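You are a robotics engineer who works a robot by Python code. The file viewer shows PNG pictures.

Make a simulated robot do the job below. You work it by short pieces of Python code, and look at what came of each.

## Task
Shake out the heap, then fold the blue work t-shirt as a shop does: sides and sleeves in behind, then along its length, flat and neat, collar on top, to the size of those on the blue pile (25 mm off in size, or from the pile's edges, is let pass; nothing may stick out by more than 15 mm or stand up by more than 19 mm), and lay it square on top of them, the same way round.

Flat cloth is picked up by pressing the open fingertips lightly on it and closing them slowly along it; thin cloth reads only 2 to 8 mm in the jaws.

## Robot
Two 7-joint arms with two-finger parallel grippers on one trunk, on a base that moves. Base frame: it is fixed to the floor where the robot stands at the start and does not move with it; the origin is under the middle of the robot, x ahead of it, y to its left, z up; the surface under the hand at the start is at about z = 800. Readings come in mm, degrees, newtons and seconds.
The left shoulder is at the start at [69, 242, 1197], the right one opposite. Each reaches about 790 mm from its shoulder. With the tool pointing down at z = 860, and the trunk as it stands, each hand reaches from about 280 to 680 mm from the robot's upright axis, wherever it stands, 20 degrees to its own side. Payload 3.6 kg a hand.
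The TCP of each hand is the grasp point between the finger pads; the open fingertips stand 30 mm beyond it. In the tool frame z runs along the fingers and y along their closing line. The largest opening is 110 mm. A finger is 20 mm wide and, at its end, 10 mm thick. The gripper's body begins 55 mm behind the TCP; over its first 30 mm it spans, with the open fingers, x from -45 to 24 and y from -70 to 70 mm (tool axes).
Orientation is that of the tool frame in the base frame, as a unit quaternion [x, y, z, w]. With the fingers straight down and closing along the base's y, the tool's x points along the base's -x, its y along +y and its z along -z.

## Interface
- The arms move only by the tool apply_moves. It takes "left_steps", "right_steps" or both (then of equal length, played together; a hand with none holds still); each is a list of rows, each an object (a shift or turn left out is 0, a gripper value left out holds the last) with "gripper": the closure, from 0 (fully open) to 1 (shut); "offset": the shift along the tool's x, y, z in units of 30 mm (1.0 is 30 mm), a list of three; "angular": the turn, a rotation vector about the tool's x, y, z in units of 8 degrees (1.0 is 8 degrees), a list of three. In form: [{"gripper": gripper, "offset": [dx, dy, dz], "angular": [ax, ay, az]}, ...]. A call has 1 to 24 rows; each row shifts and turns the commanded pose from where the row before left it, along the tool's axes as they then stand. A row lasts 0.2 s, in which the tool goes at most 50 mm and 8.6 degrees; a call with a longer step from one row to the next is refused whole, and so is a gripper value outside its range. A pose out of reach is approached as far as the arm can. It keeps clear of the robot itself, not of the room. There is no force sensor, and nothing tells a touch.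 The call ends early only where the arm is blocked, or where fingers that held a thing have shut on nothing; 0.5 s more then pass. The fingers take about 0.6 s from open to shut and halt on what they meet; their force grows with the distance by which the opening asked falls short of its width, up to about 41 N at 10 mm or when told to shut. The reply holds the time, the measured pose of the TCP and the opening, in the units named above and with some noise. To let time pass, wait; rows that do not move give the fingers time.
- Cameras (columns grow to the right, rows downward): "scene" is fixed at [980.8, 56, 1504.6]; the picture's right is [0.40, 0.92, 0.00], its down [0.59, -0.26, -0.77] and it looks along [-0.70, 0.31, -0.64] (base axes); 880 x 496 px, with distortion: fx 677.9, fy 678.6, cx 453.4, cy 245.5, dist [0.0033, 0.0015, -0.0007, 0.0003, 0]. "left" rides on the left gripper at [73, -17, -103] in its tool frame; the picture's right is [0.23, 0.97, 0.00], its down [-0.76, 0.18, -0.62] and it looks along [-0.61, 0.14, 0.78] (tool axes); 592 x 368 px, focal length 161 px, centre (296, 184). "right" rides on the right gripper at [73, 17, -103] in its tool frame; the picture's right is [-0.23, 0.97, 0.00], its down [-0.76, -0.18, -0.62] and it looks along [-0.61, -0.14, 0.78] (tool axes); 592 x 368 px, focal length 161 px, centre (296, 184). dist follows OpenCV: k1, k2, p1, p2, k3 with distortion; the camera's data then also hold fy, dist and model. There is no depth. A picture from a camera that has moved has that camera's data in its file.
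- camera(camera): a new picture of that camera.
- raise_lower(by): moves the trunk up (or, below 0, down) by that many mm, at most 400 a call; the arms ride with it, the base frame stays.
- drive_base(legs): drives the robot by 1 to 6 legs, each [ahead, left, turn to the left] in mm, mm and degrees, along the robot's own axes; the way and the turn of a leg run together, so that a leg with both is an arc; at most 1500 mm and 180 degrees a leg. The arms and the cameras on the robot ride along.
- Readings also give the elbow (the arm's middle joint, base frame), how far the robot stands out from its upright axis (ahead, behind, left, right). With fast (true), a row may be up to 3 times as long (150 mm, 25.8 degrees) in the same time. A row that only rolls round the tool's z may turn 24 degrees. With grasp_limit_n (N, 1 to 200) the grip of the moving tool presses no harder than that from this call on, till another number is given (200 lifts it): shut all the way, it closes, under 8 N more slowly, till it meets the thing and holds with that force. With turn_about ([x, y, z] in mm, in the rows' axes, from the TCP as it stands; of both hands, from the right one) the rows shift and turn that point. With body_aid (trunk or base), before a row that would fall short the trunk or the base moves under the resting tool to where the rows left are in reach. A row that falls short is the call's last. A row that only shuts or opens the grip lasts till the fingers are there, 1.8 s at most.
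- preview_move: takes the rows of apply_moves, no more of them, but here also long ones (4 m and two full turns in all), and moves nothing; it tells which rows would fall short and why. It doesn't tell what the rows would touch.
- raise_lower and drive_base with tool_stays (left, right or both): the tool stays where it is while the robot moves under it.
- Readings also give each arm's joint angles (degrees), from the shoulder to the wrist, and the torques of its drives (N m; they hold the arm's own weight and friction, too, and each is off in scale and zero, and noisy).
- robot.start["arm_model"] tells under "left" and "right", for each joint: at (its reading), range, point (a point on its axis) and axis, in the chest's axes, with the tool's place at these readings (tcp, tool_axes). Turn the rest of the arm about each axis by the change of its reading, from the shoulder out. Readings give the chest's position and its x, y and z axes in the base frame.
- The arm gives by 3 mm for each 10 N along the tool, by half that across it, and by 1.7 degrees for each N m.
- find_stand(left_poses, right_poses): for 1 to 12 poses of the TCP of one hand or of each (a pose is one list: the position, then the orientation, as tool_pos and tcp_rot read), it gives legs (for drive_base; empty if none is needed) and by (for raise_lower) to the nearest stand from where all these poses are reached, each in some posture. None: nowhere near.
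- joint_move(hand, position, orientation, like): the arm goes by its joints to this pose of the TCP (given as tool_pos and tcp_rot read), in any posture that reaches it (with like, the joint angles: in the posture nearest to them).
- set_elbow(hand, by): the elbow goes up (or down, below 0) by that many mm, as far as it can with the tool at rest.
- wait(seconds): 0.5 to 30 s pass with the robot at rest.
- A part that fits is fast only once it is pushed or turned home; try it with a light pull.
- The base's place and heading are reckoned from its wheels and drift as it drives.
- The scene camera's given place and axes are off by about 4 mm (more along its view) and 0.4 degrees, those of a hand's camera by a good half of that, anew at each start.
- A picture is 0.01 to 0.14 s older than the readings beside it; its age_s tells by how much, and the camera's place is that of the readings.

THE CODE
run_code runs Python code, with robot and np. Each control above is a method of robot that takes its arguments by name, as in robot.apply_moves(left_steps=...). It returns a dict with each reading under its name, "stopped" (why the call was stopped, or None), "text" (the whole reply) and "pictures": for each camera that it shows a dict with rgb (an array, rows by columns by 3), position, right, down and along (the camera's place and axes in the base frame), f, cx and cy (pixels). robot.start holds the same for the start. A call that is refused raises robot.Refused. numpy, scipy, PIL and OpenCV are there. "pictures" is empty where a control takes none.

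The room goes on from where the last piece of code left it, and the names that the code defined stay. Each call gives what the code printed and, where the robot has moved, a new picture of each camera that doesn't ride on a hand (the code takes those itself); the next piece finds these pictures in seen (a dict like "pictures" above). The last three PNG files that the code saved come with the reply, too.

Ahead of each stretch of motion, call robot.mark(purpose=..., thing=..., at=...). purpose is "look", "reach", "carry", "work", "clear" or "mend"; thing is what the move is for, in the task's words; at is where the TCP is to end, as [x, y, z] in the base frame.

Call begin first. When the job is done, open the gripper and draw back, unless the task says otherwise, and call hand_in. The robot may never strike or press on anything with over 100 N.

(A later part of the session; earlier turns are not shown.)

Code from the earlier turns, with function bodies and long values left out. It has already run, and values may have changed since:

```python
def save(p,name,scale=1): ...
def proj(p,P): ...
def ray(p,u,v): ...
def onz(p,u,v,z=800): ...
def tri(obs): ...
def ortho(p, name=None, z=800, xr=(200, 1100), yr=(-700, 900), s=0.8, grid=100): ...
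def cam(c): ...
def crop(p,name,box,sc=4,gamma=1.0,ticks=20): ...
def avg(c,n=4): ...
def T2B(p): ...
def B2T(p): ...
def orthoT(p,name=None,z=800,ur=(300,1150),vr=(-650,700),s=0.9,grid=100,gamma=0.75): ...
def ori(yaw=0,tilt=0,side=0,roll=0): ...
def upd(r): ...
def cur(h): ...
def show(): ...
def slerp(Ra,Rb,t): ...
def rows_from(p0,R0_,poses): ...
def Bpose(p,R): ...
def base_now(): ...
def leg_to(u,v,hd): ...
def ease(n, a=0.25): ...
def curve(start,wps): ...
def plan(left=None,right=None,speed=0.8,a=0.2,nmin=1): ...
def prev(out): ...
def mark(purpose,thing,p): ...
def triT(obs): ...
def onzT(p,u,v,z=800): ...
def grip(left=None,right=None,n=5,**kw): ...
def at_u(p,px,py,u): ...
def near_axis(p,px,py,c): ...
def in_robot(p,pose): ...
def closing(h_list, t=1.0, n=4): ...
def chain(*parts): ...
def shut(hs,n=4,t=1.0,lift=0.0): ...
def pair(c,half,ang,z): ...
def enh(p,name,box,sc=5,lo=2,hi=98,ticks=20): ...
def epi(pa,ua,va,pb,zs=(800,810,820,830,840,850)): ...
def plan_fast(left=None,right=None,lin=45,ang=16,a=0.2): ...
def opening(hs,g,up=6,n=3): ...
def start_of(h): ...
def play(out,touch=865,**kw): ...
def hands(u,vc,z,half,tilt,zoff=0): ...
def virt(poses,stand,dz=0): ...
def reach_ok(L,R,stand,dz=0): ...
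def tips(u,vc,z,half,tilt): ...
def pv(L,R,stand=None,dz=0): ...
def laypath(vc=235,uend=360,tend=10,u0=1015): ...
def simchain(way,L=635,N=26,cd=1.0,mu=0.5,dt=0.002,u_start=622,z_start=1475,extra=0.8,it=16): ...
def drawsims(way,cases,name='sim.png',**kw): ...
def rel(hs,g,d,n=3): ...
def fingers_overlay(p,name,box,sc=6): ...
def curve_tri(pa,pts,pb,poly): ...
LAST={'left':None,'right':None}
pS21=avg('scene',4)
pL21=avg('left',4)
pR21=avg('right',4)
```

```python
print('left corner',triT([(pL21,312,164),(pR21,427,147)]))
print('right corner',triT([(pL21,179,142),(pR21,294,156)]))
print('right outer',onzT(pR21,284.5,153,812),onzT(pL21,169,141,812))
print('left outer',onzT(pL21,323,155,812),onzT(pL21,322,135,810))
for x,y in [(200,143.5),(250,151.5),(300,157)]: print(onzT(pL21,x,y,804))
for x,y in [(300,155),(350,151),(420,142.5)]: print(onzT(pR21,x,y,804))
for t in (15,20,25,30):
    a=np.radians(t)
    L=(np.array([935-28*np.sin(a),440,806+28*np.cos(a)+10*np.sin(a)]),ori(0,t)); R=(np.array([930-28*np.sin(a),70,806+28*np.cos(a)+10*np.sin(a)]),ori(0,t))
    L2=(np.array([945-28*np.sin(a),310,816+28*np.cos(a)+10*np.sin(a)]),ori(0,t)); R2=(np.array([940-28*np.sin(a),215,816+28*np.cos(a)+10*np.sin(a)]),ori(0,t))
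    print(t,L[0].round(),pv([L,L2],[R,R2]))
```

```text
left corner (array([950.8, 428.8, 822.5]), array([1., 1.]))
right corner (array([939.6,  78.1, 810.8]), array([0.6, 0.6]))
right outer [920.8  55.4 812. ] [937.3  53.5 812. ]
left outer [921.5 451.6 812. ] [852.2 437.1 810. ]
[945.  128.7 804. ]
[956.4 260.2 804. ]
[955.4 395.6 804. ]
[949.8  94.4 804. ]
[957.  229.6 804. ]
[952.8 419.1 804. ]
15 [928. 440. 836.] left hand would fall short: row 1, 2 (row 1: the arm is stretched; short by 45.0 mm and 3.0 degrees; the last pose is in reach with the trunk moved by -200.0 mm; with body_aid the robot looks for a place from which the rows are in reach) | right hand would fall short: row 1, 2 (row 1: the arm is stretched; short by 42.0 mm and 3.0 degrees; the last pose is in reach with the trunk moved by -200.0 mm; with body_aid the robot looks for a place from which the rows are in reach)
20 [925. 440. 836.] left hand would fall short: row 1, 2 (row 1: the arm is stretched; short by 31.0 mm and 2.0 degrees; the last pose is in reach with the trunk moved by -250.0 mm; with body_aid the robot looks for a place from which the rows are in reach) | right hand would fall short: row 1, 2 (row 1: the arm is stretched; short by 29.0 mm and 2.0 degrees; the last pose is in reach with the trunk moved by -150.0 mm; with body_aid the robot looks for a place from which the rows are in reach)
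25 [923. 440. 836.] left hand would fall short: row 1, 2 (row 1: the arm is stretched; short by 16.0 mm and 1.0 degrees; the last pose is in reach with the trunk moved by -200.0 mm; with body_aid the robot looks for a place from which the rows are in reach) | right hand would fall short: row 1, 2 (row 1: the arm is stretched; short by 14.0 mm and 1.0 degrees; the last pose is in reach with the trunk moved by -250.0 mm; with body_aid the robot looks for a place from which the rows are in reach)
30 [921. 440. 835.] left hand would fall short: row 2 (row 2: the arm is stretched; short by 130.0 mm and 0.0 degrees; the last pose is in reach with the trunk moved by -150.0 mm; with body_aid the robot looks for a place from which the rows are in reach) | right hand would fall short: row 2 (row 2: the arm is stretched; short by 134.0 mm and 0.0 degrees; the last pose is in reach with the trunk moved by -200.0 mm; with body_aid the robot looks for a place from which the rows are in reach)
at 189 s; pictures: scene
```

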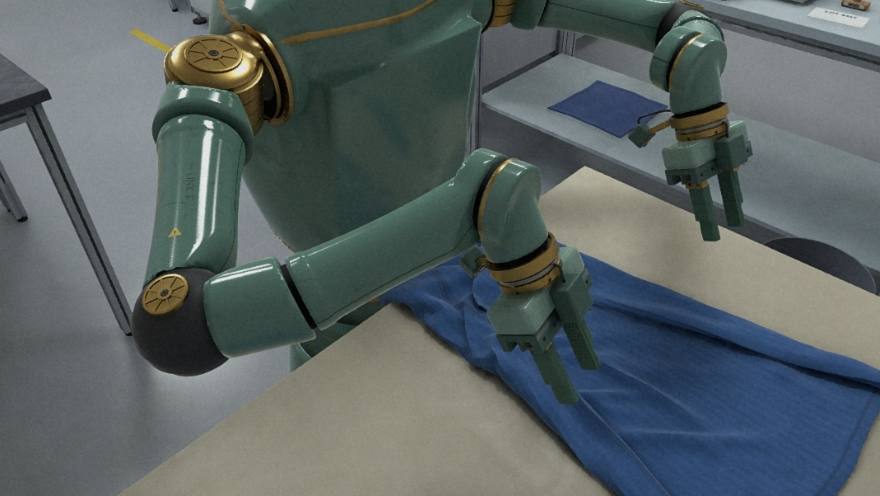

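```python
def attip(tip,R,low=True):
    """TCP pose so that the middle of the finger ends is at tip (u,v); with low, tip[2] is the height of the lowest finger corner"""
    tip=np.array(tip,float)
    if low: tip[2]+=10*abs(R[2,0])+10*abs(R[2,1])
    return (tip-30*R[:,2],R)
for t in (40,45,50,55):
  for yw,sd in ((0,0),(15,10),(20,15)):
    L=[attip((935,441,810),ori(-10,t)),attip((942,395,855),ori(-10,t,-sd/2)),attip((945,327,815),ori(-yw,t,-sd))]
    R=[attip((925,68,810),ori(10,t)),attip((938,120,855),ori(10,t,sd/2)),attip((945,194,815),ori(yw,t,sd))]
    print(t,yw,sd,pv(L,R)[:420])
```

```text
40 0 0 right hand would fall short: row 3 (row 3: the arm is stretched; short by 27.0 mm and 3.0 degrees; the last pose is in reach with the trunk moved by -150.0 mm; with body_aid the robot looks for a place from which the rows are in reach)
40 15 10 right hand would fall short: row 3 (row 3: the arm is stretched; short by 20.0 mm and 2.0 degrees; the last pose is in reach with the trunk moved by -100.0 mm; with body_aid the robot looks for a place from which the rows are in reach)
40 20 15 left hand would fall short: row 3 (row 3: the arm is stretched; short by 24.0 mm and 5.0 degrees; the last pose is in reach with the trunk moved by -100.0 mm; with body_aid the robot looks for a place from which the rows are in reach) | right hand would fall short: row 3 (row 3: the arm is stretched; short by 33.0 mm and 7.0 degrees; the last pose is in reach with the trunk moved by -150.0 mm; with body_aid the robot
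45 0 0 right hand would fall short: row 3 (row 3: the arm is stretched; short by 9.0 mm and 1.0 degrees; the last pose is in reach with the trunk moved by -100.0 mm; with body_aid the robot looks for a place from which the rows are in reach)
45 15 10 every row is in reach
45 20 15 left hand would fall short: row 3 (row 3: the arm is stretched; short by 9.0 mm and 2.0 degrees; the last pose is in reach with the trunk moved by -100.0 mm; with body_aid the robot looks for a place from which the rows are in reach) | right hand would fall short: row 3 (row 3: the arm is stretched; short by 17.0 mm and 4.0 degrees; the last pose is in reach with the trunk moved by -100.0 mm; with body_aid the robot 
50 0 0 every row is in reach
50 15 10 every row is in reach
50 20 15 right hand would fall short: row 3 (row 3: the arm is stretched; short by 5.0 mm and 1.0 degrees; the last pose is in reach with the trunk moved by -100.0 mm; with body_aid the robot looks for a place from which the rows are in reach)
55 0 0 every row is in reach
55 15 10 every row is in reach
55 20 15 every row is in reach
at 189 s; pictures: scene
```

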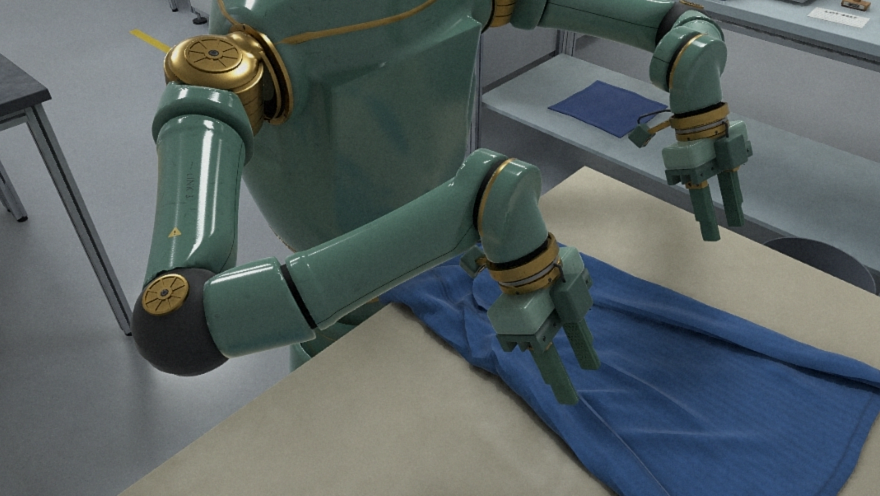

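```python
PL0=attip((918,440,842),ori(0,40)); PR0=attip((908,68,842),ori(0,40))
mark('reach','hem corners of the t-shirt',PL0[0])
r=upd(robot.drive_base(legs=[leg_to(182,259,0)])); LAST['left']=LAST['right']=None
show()
for t in (38,42,45):
  for yw,sd in ((15,10),(20,15)):
    L=[attip((935,441,810),ori(0,t)),attip((942,395,855),ori(-10,t,-sd/2)),attip((945,327,815),ori(-yw,t,-sd))]
    R=[attip((925,68,810),ori(0,t)),attip((938,120,855),ori(10,t,sd/2)),attip((945,194,815),ori(yw,t,sd))]
    print(t,yw,sd,pv(L,R)[:300])
```

```text
left [730.  427.8 978.9] z [ 0.49 -0.09 -0.87] y [ 0.18  0.98 -0.  ] gap 41.3 q [  82.   43.  -67.  115.   90. -107.   89.] elb [ 507.  695. 1076.]
right [730.8  97.2 978.9] z [ 0.48  0.09 -0.87] y [-0.18  0.98  0.  ] gap 42.7 q [  84.   42.  -69.  115.   91. -106.   90.] elb [ 509. -172. 1082.]
base [182.2 263.8] -0.1 chest [ 250.  261. 1148.] trunk [-262.0, 501.0] t 190.2 stopped None
38 15 10 every row is in reach
38 20 15 every row is in reach
42 15 10 every row is in reach
42 20 15 every row is in reach
45 15 10 every row is in reach
45 20 15 every row is in reach
at 190 s; pictures: scene
```

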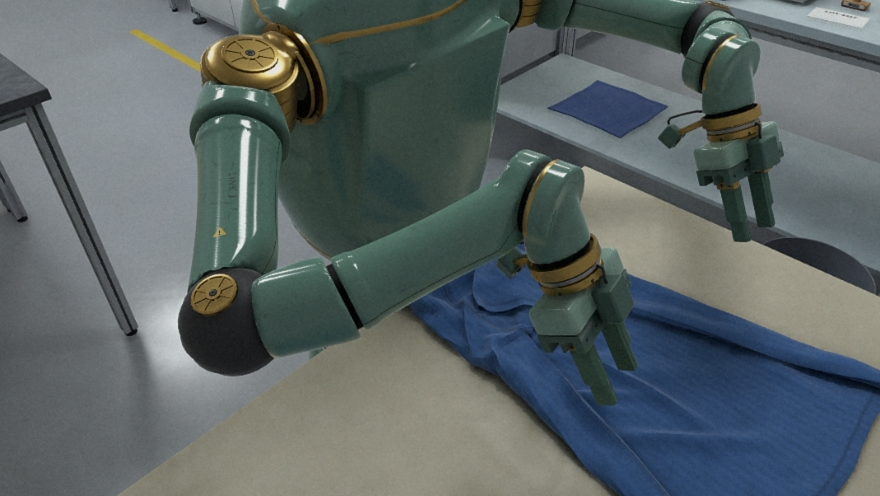

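```python
PL0=attip((920,438,840),ori(0,34)); PR0=attip((910,70,840),ori(0,34))
o=plan(left=[(PL0[0],PL0[1],0.58)],right=[(PR0[0],PR0[1],0.60)],speed=0.8)
print(len(o['left']),prev(o))
mark('reach','hem corners of the t-shirt',PL0[0])
play(o); show()
pL22=avg('left',4); pR22=avg('right',4); pS22=avg('scene',3)
crop(pL22,'l.png',(150,20,450,220),4.5,0.7,20); crop(pR22,'r.png',(150,20,450,220),4.5,0.7,20)
```

```text
6 every row is in reach
left [901.9 437.2 870.9] z [ 0.56 -0.   -0.83] y [ 0.  1. -0.] gap 44.1 q [ 76.  21. -66.  62.  63. -77.  63.] elb [ 548.  588. 1032.]
right [892.9  69.6 870.8] z [ 0.56  0.   -0.83] y [-0.  1.  0.] gap 42.7 q [ 76.  24. -68.  67.  65. -77.  64.] elb [ 542.  -86. 1034.]
base [182.1 263.9] -0.1 chest [ 250.  261. 1149.] trunk [-262.0, 501.0] t 192.0 stopped None
at 192 s; pictures: scene, l.png, r.png
```

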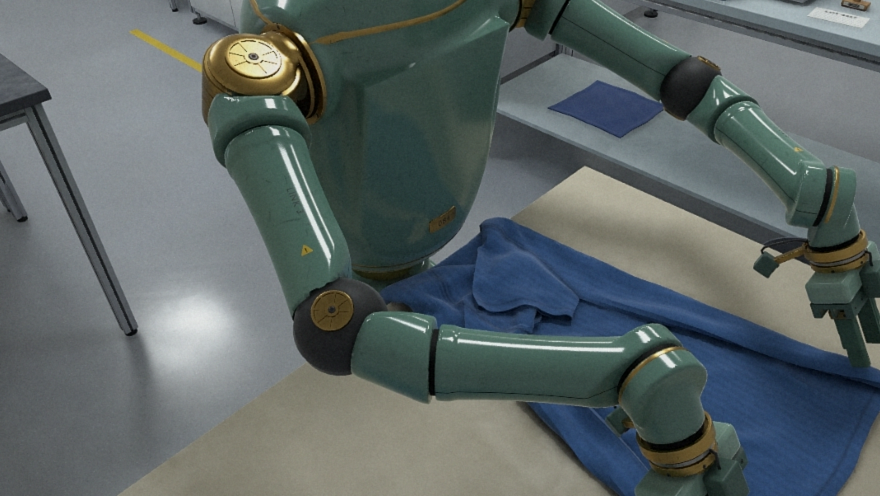

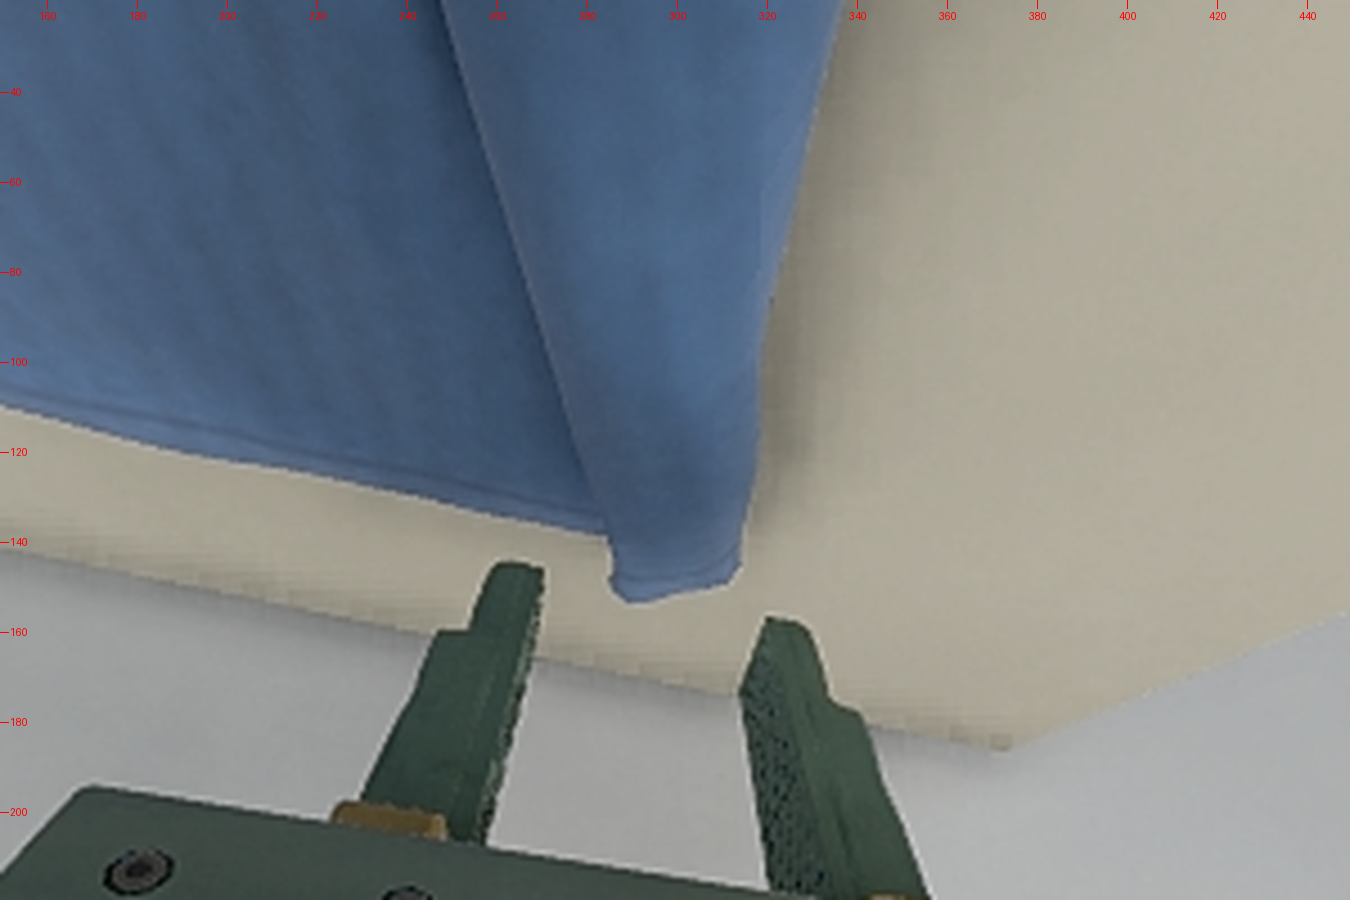

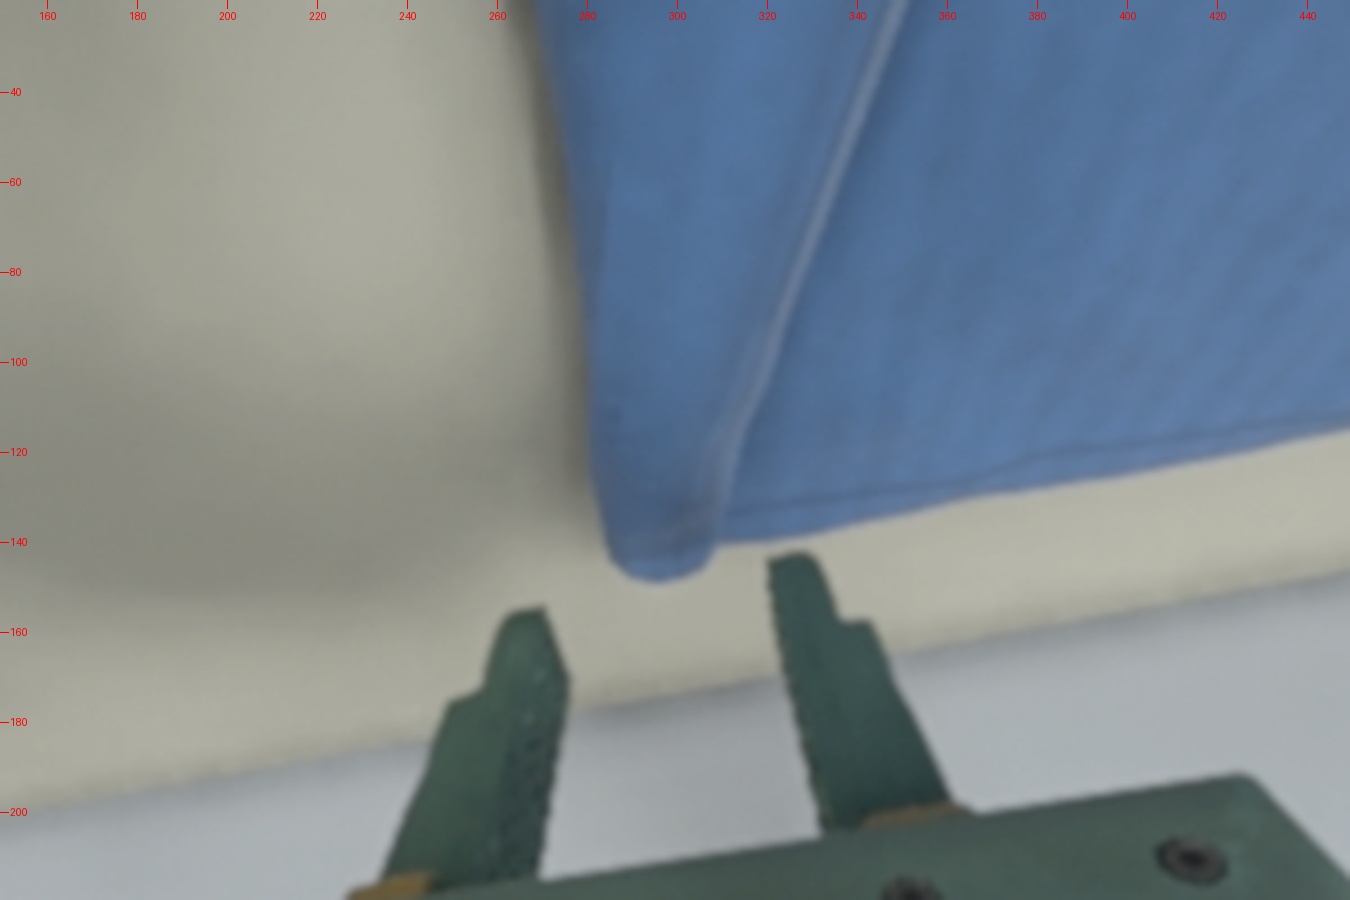

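```python
print('Lcorner',triT([(pL21,312,164),(pL22,288,152)]),triT([(pR21,427,147),(pL22,288,152)]),triT([(pL21,312,164),(pR21,427,147),(pL22,288,152)]))
print('Rcorner',triT([(pL21,179,142),(pR22,307,144)]),triT([(pR21,294,156),(pR22,307,144)]))
print('Rtop',triT([(pL21,173,142.5),(pR22,296,149)]))
for z in (808,815,822):
    print(z,'L edge',[onzT(pL22,x,y,z)[:2] for x,y in((286,148),(278,115),(266,80),(247,20))],'outer',[onzT(pL22,x,y,z)[:2] for x,y in((314,145),(318,110),(322,80),(336,20))])
    print(z,'R edge',[onzT(pR22,x,y,z)[:2] for x,y in((308,142),(314,115),(328,80),(351,20))],'outer',[onzT(pR22,x,y,z)[:2] for x,y in((285,142),(280.5,115),(279,80),(268,20))])
print('hem L',[onzT(pL22,x,y,804)[:2] for x,y in((284,138.5),(200,121.5),(150,110))],'hem R',[onzT(pR22,x,y,804)[:2] for x,y in((309,141),(365,130),(450,115))])
crop(pL22,'l.png',(0,0,592,240),2.4,0.7,40); crop(pR22,'r.png',(0,0,592,240),2.4,0.7,40)
crop(pS22,'s.png',(700,260,880,496),5,0.7,20)
```

```text
Lcorner (array([972.4, 431.3, 811.5]), array([1., 1.])) (array([953. , 431.1, 821.3]), array([1.1, 1.1])) (array([952.1, 430. , 822.2]), array([1.2, 1.4, 1.3]))
Rcorner (array([938.3,  80.2, 814.2]), array([2.8, 2.8])) (array([952.2,  79.1, 806.3]), array([2.4, 2.4]))
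Rtop (array([937. ,  67. , 818.5]), array([2.7, 2.7]))
808 L edge [array([970. , 428.8]), array([912.8, 413.4]), array([878.9, 401.5]), array([845.6, 390.7])] outer [array([949.2, 460.5]), array([894.6, 447.4]), array([866.9, 441.2]), array([833.6, 436.9])]
808 R edge [array([949.9,  81.4]), array([905.7,  92.7]), array([872.1, 106.2]), array([839.1, 119. ])] outer [array([939.2,  54.9]), array([895.2,  62.2]), array([861.5,  70.9]), array([827.7,  75.2])]
815 L edge [array([957.9, 428.2]), array([904.4, 413.9]), array([872.7, 402.7]), array([841.5, 392.7])] outer [array([938.4, 457.9]), array([887.4, 445.7]), array([861.5, 439.9]), array([830.3, 435.9])]
815 R edge [array([938.7,  81.7]), array([897.4,  92.3]), array([865.9, 104.9]), array([835. , 116.9])] outer [array([928.7,  56.9]), array([887.5,  63.8]), array([856. ,  71.9]), array([824.4,  75.9])]
822 L edge [array([945.8, 427.7]), array([896. , 414.3]), array([866.5, 404. ]), array([837.5, 394.6])] outer [array([927.7, 455.3]), array([880.2, 443.9]), array([856.1, 438.5]), array([827.1, 434.8])]
822 R edge [array([927.6,  82. ]), array([889. ,  91.9]), array([859.8, 103.7]), array([831. , 114.7])] outer [array([918.2,  59. ]), array([879.8,  65.3]), array([850.5,  72.9]), array([821. ,  76.6])]
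hem L [array([955.7, 423.8]), array([959. , 325.5]), array([958.1, 273.5])] hem R [array([954.6,  82.7]), array([957.3, 151.6]), array([964.7, 249.5])]
at 192 s; pictures: l.png, r.png, s.png
```

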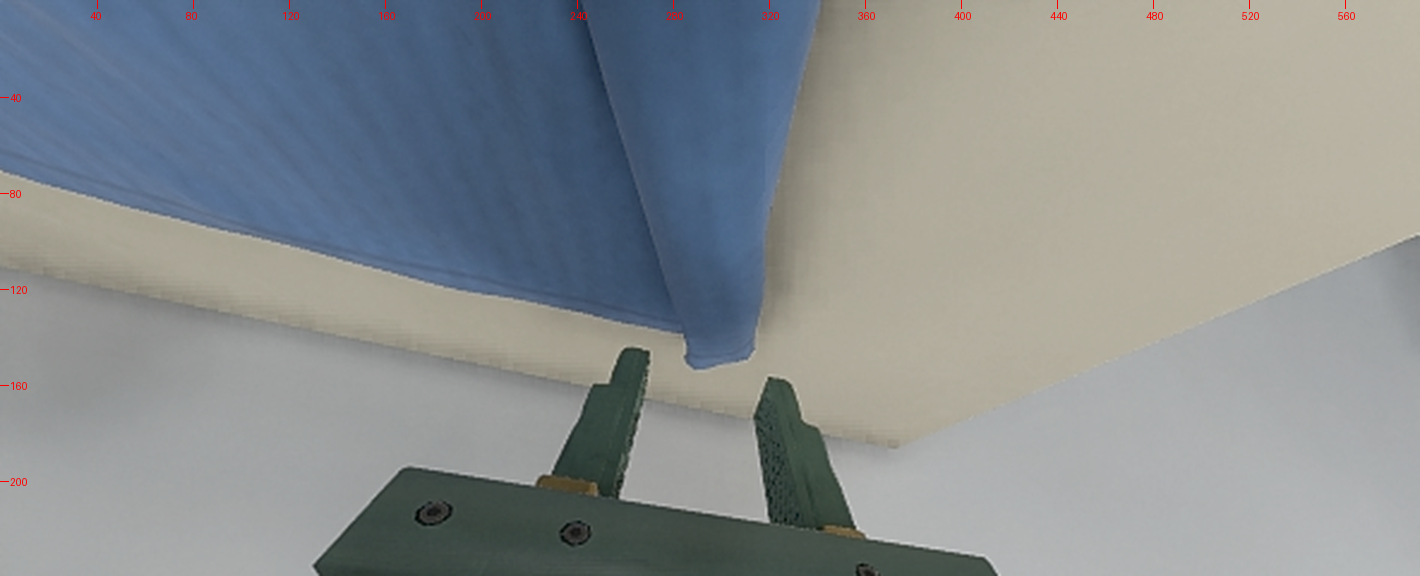

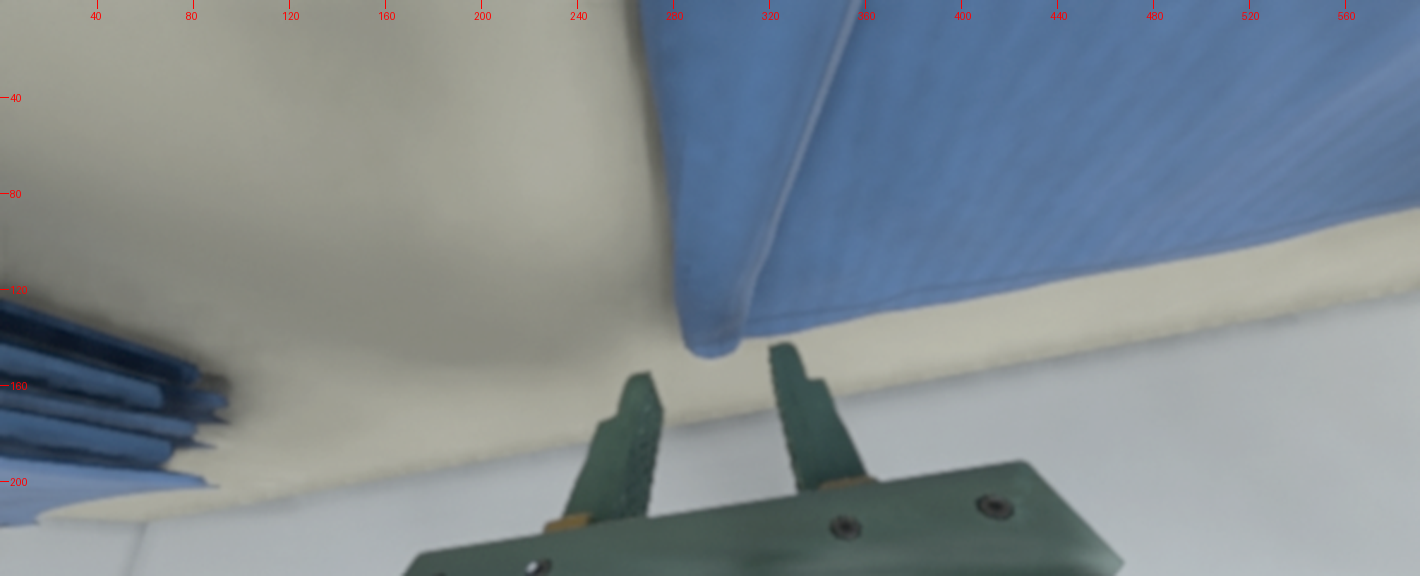

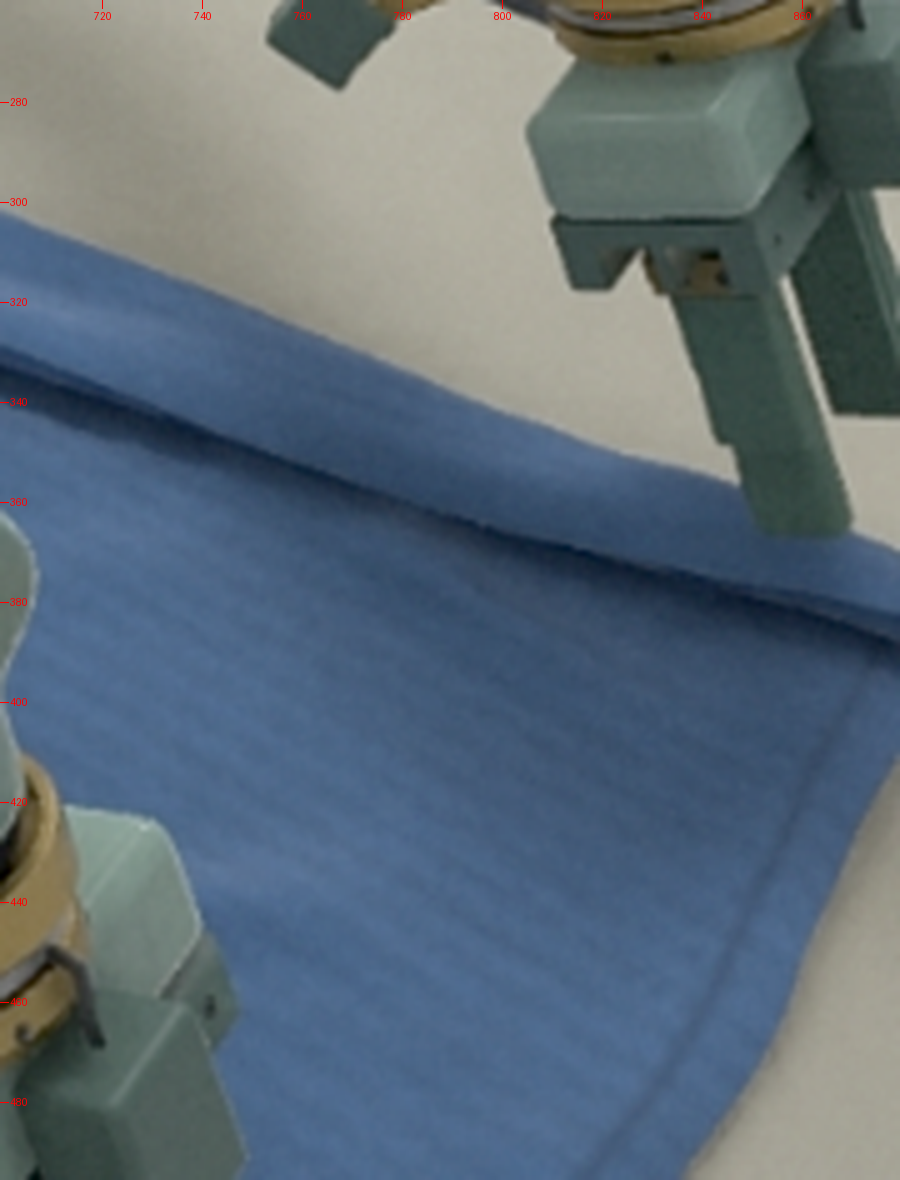

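```python
PL1=attip((939,438.5,811),ori(0,34)); PR1=attip((927,71,812),ori(0,34))
o=plan(left=[PL1],right=[PR1],speed=0.35,nmin=3)
mark('reach','hem corners of the t-shirt',PL1[0])
play(o)
pL23=avg('left',3); pR23=avg('right',3); show()
crop(pL23,'l.png',(200,60,400,220),6,0.7,20); crop(pR23,'r.png',(200,60,400,220),6,0.7,20)
```

```text
left [922.9 437.9 841.4] z [ 0.56  0.   -0.83] y [0. 1. 0.] gap 44.1 q [ 76.  15. -66.  49.  61. -68.  54.] elb [ 555.  558. 1030.]
right [909.4  71.  842.4] z [ 0.56 -0.   -0.83] y [ 0.  1. -0.] gap 42.7 q [ 76.  20. -68.  57.  62. -70.  58.] elb [ 547.  -63. 1027.]
base [182.1 263.9] -0.1 chest [ 250.  261. 1149.] trunk [-262.0, 501.0] t 193.2 stopped None
at 193 s; pictures: scene, l.png, r.png
```

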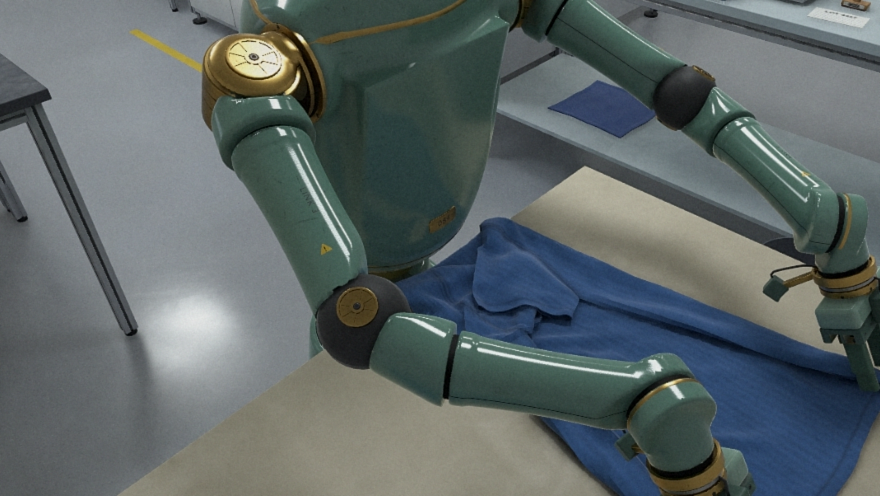

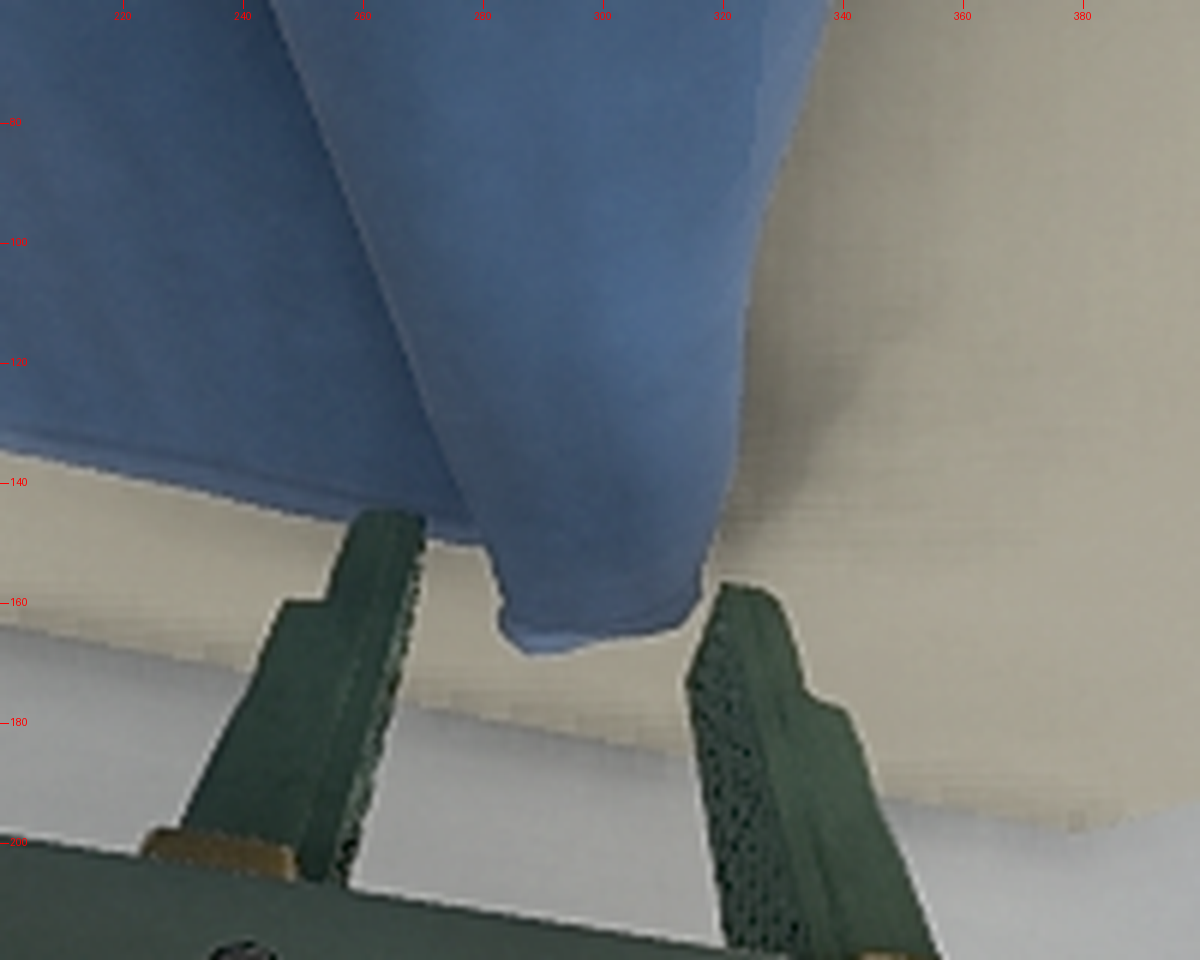

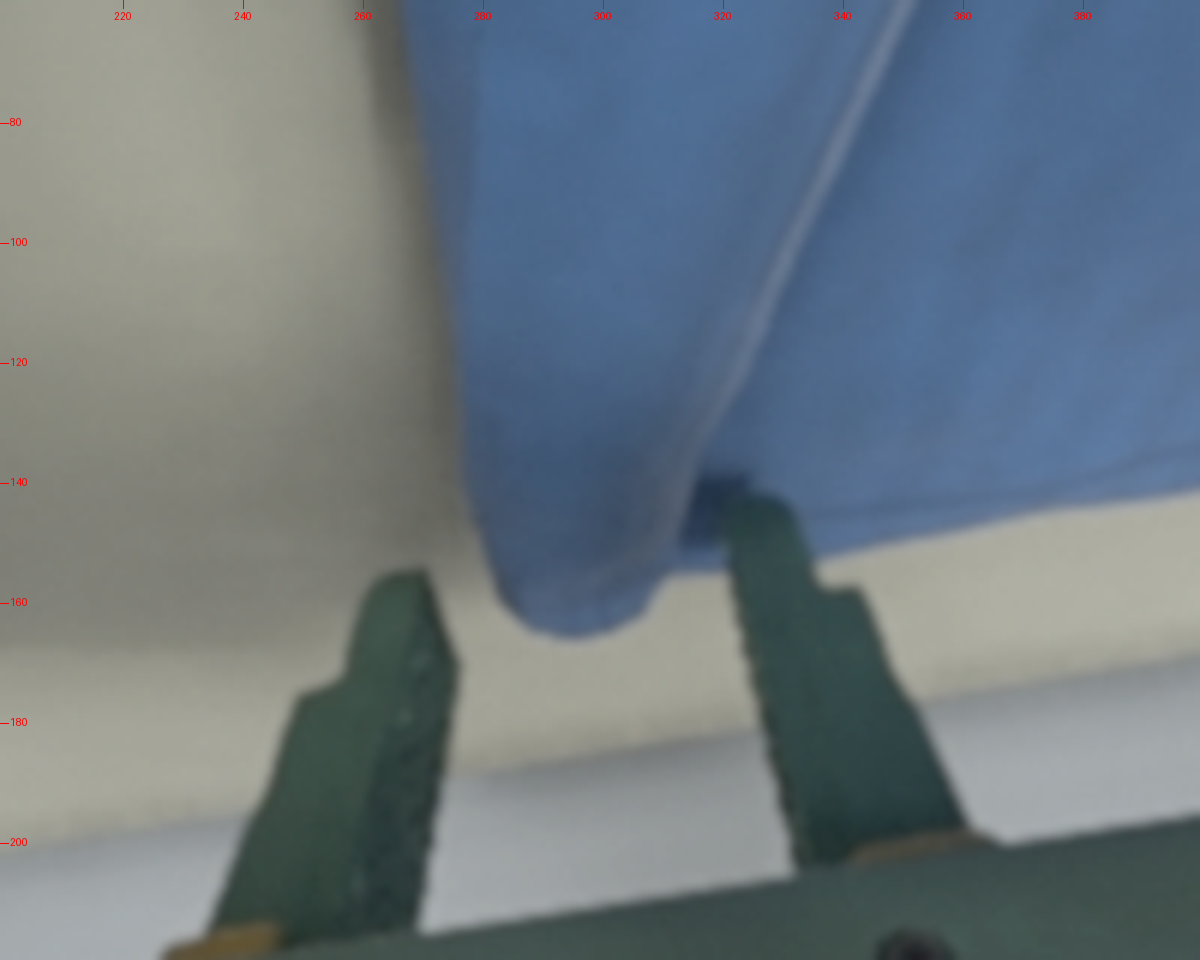

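```python
print('L corner',triT([(pL22,289,153),(pL23,288,168.5)]),'L outer',triT([(pL22,311,149),(pL23,313,164)]))
print('R top',triT([(pR22,296,149),(pR23,295.5,166)]),'R corner',triT([(pR22,305.5,146),(pR23,306,162.5)]))
def edge_pts(p,xs,y0,y1):
    a=p['rgb'].astype(float); f=a[...,0]-a[...,2]; out=[]
    for x in xs:
        c=f[y0:y1,x]; lo,hi=np.percentile(c,10),np.max(c); th=(lo+hi)/2
        i=np.argmax(c>th); out.append((x,y0+i-1+(th-c[i-1])/(c[i]-c[i-1])))
    return out
for nm,pa,pb,xa,xb in(('L',pL22,pL23,range(200,280,6),range(170,250,6)),('R',pR22,pR23,range(315,400,6),range(342,430,6))):
    ea=edge_pts(pa,xa,110,150); eb=edge_pts(pb,xb,120,160)
    for z in (796,800,804,808,812):
        A=np.array([onzT(pa,x,y,z) for x,y in ea]); B=np.array([onzT(pb,x,y,z) for x,y in eb])
        A=A[np.argsort(A[:,1])]; m=(B[:,1]>A[0,1])&(B[:,1]<A[-1,1])
        print(nm,z,(np.interp(B[m,1],A[:,1],A[:,0])-B[m,0]).mean().round(1),B[m,0].mean().round(1),m.sum())
```

```text
L corner (array([957.6, 433.2, 820.9]), array([0.5, 0.5])) L outer (array([948.7, 457.2, 814.6]), array([0., 0.]))
R top (array([938.7,  67. , 820.7]), array([0.1, 0.1])) R corner (array([940.5,  78. , 818.4]), array([0.1, 0.1]))
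L 796 -1.8 971.8 11
L 800 -0.6 964.4 11
L 804 0.5 957.2 12
L 808 1.6 949.8 12
L 812 2.8 942.4 12
R 796 -5.4 977.7 12
R 800 -3.8 969.6 12
R 804 -2.2 961.4 12
R 808 -0.7 953.3 12
R 812 0.9 945.5 13
at 193 s; pictures: none, as the robot has not moved
```

```python
o={'left':[(PL1[0],PL1[1],0.68),(PL1[0],PL1[1],1.0)],'right':[(PR1[0]+[0,0,1.5],PR1[1],0.68),(PR1[0]+[0,0,1.5],PR1[1],1.0)]}
mark('reach','hem corners of the t-shirt',PL1[0])
play(o)
pL24=avg('left',3); pR24=avg('right',3); show()
crop(pL24,'l.png',(200,60,400,220),6,0.7,20); crop(pR24,'r.png',(200,60,400,220),6,0.7,20)
```

```text
left [923.4 438.2 841.7] z [ 0.56  0.   -0.83] y [-0.  1.  0.] gap 3.1 q [ 76.  15. -66.  49.  61. -68.  54.] elb [ 555.  558. 1030.]
right [910.4  71.1 843.8] z [ 0.56  0.   -0.83] y [-0.  1. -0.] gap 3.1 q [ 76.  20. -68.  57.  62. -70.  58.] elb [ 548.  -62. 1027.]
base [182.2 263.8] -0.1 chest [ 250.  261. 1148.] trunk [-262.0, 501.0] t 194.4 stopped None
at 195 s; pictures: scene, l.png, r.png
```

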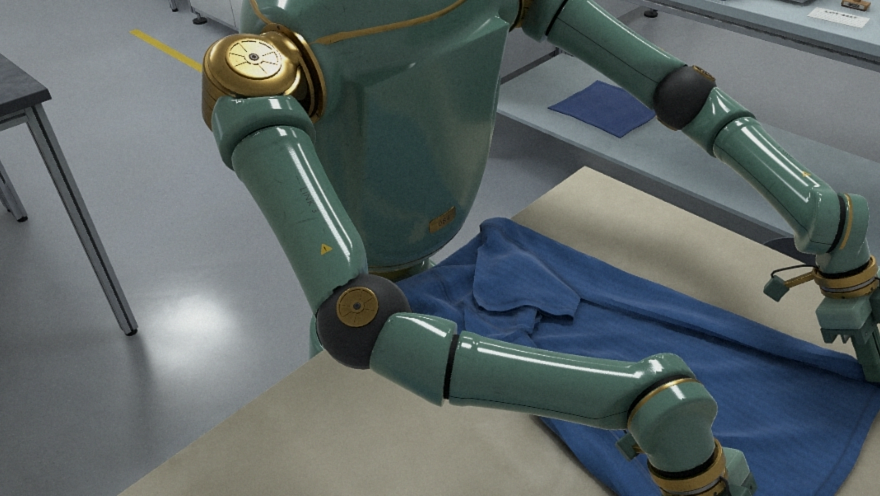

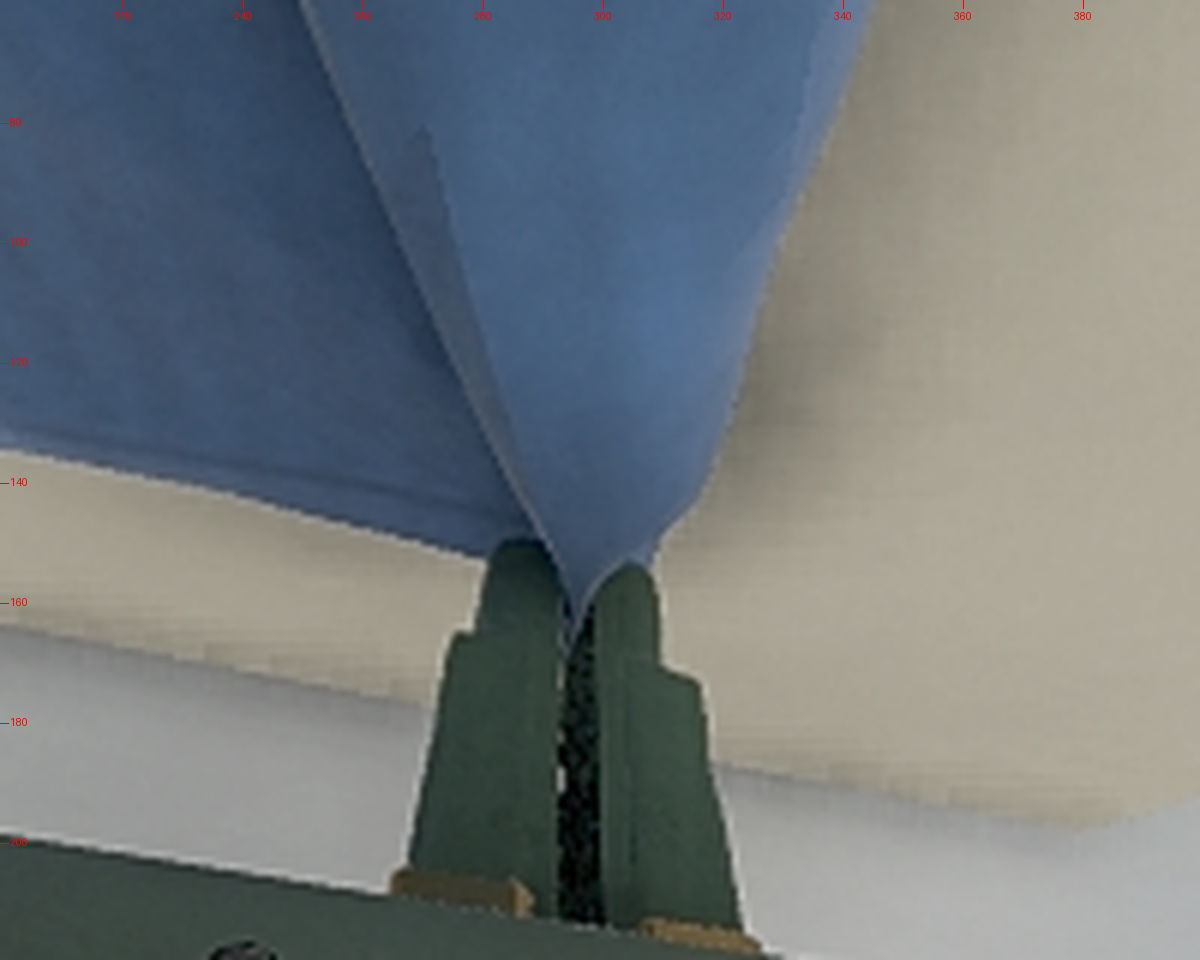

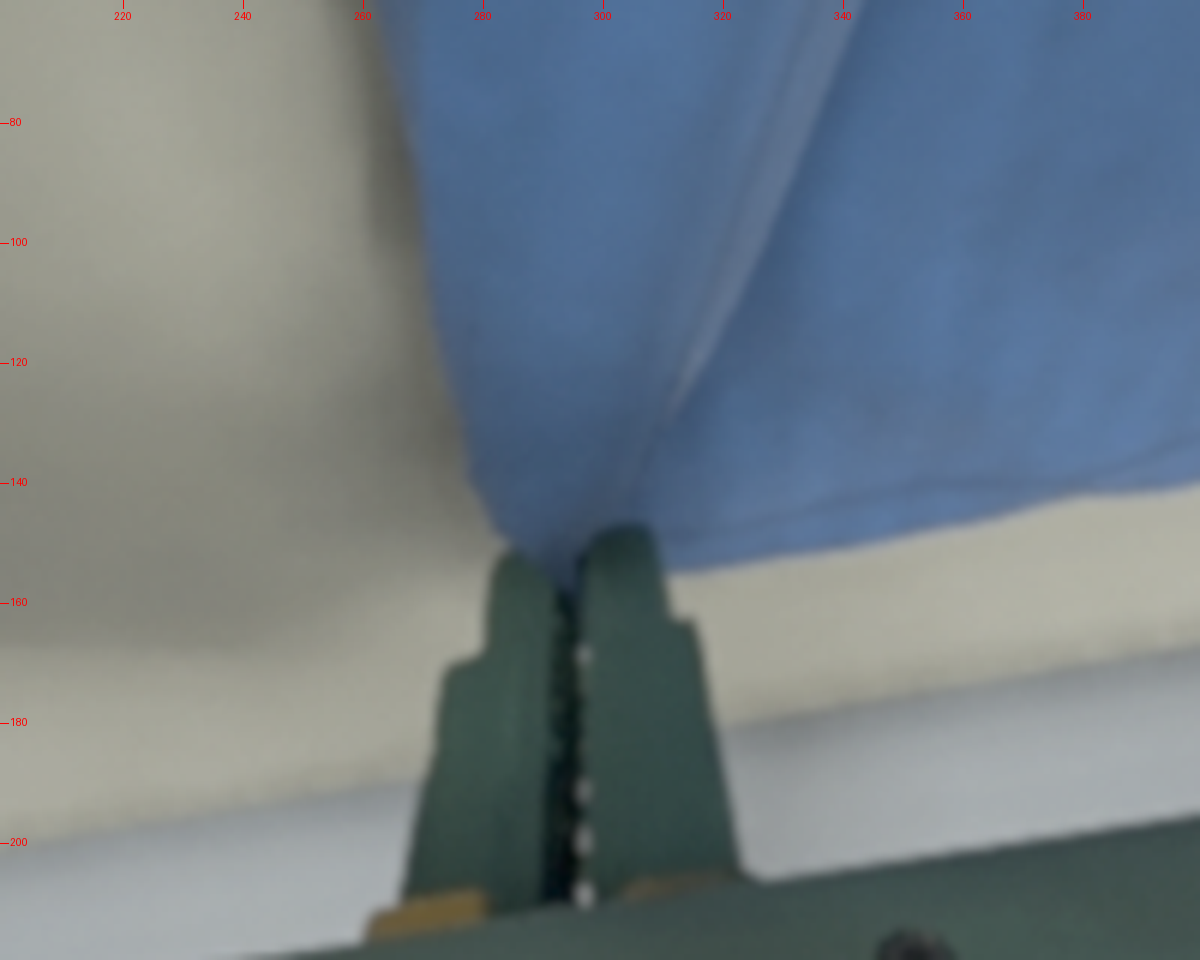

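```python
PL2=attip((946,398,848),ori(-7,37,-4)); PR2=attip((940,116,850),ori(7,37,4))
o=plan(left=[attip((942,430,830),ori(-2,35,-1)),PL2],right=[attip((933,81,832),ori(2,35,1)),PR2],speed=0.35)
print(len(o['left']),prev(o))
mark('work','sides of the t-shirt at the hem',PL2[0])
play(o)
pL25=avg('left',3); pR25=avg('right',3); pS25=avg('scene',3); show()
crop(pL25,'l.png',(0,0,592,240),2.4,0.7,40); crop(pR25,'r.png',(0,0,592,240),2.4,0.7,40)
crop(pS25,'s.png',(380,190,880,496),2.8,0.7,20)
```

```text
4 every row is in reach
left [928.8 401.8 878.4] z [ 0.59 -0.14 -0.79] y [ 0.16  0.99 -0.05] gap 3.1 q [ 78.  15. -64.  52.  65. -66.  46.] elb [ 558.  559. 1037.]
right [922.2 111.7 880.4] z [ 0.59  0.14 -0.79] y [-0.16  0.99  0.06] gap 3.1 q [ 78.  18. -65.  57.  66. -66.  48.] elb [ 554.  -53. 1038.]
base [182.2 263.8] -0.1 chest [ 250.  261. 1148.] trunk [-262.0, 501.0] t 196.0 stopped None
at 196 s; pictures: scene, l.png, r.png, s.png
```

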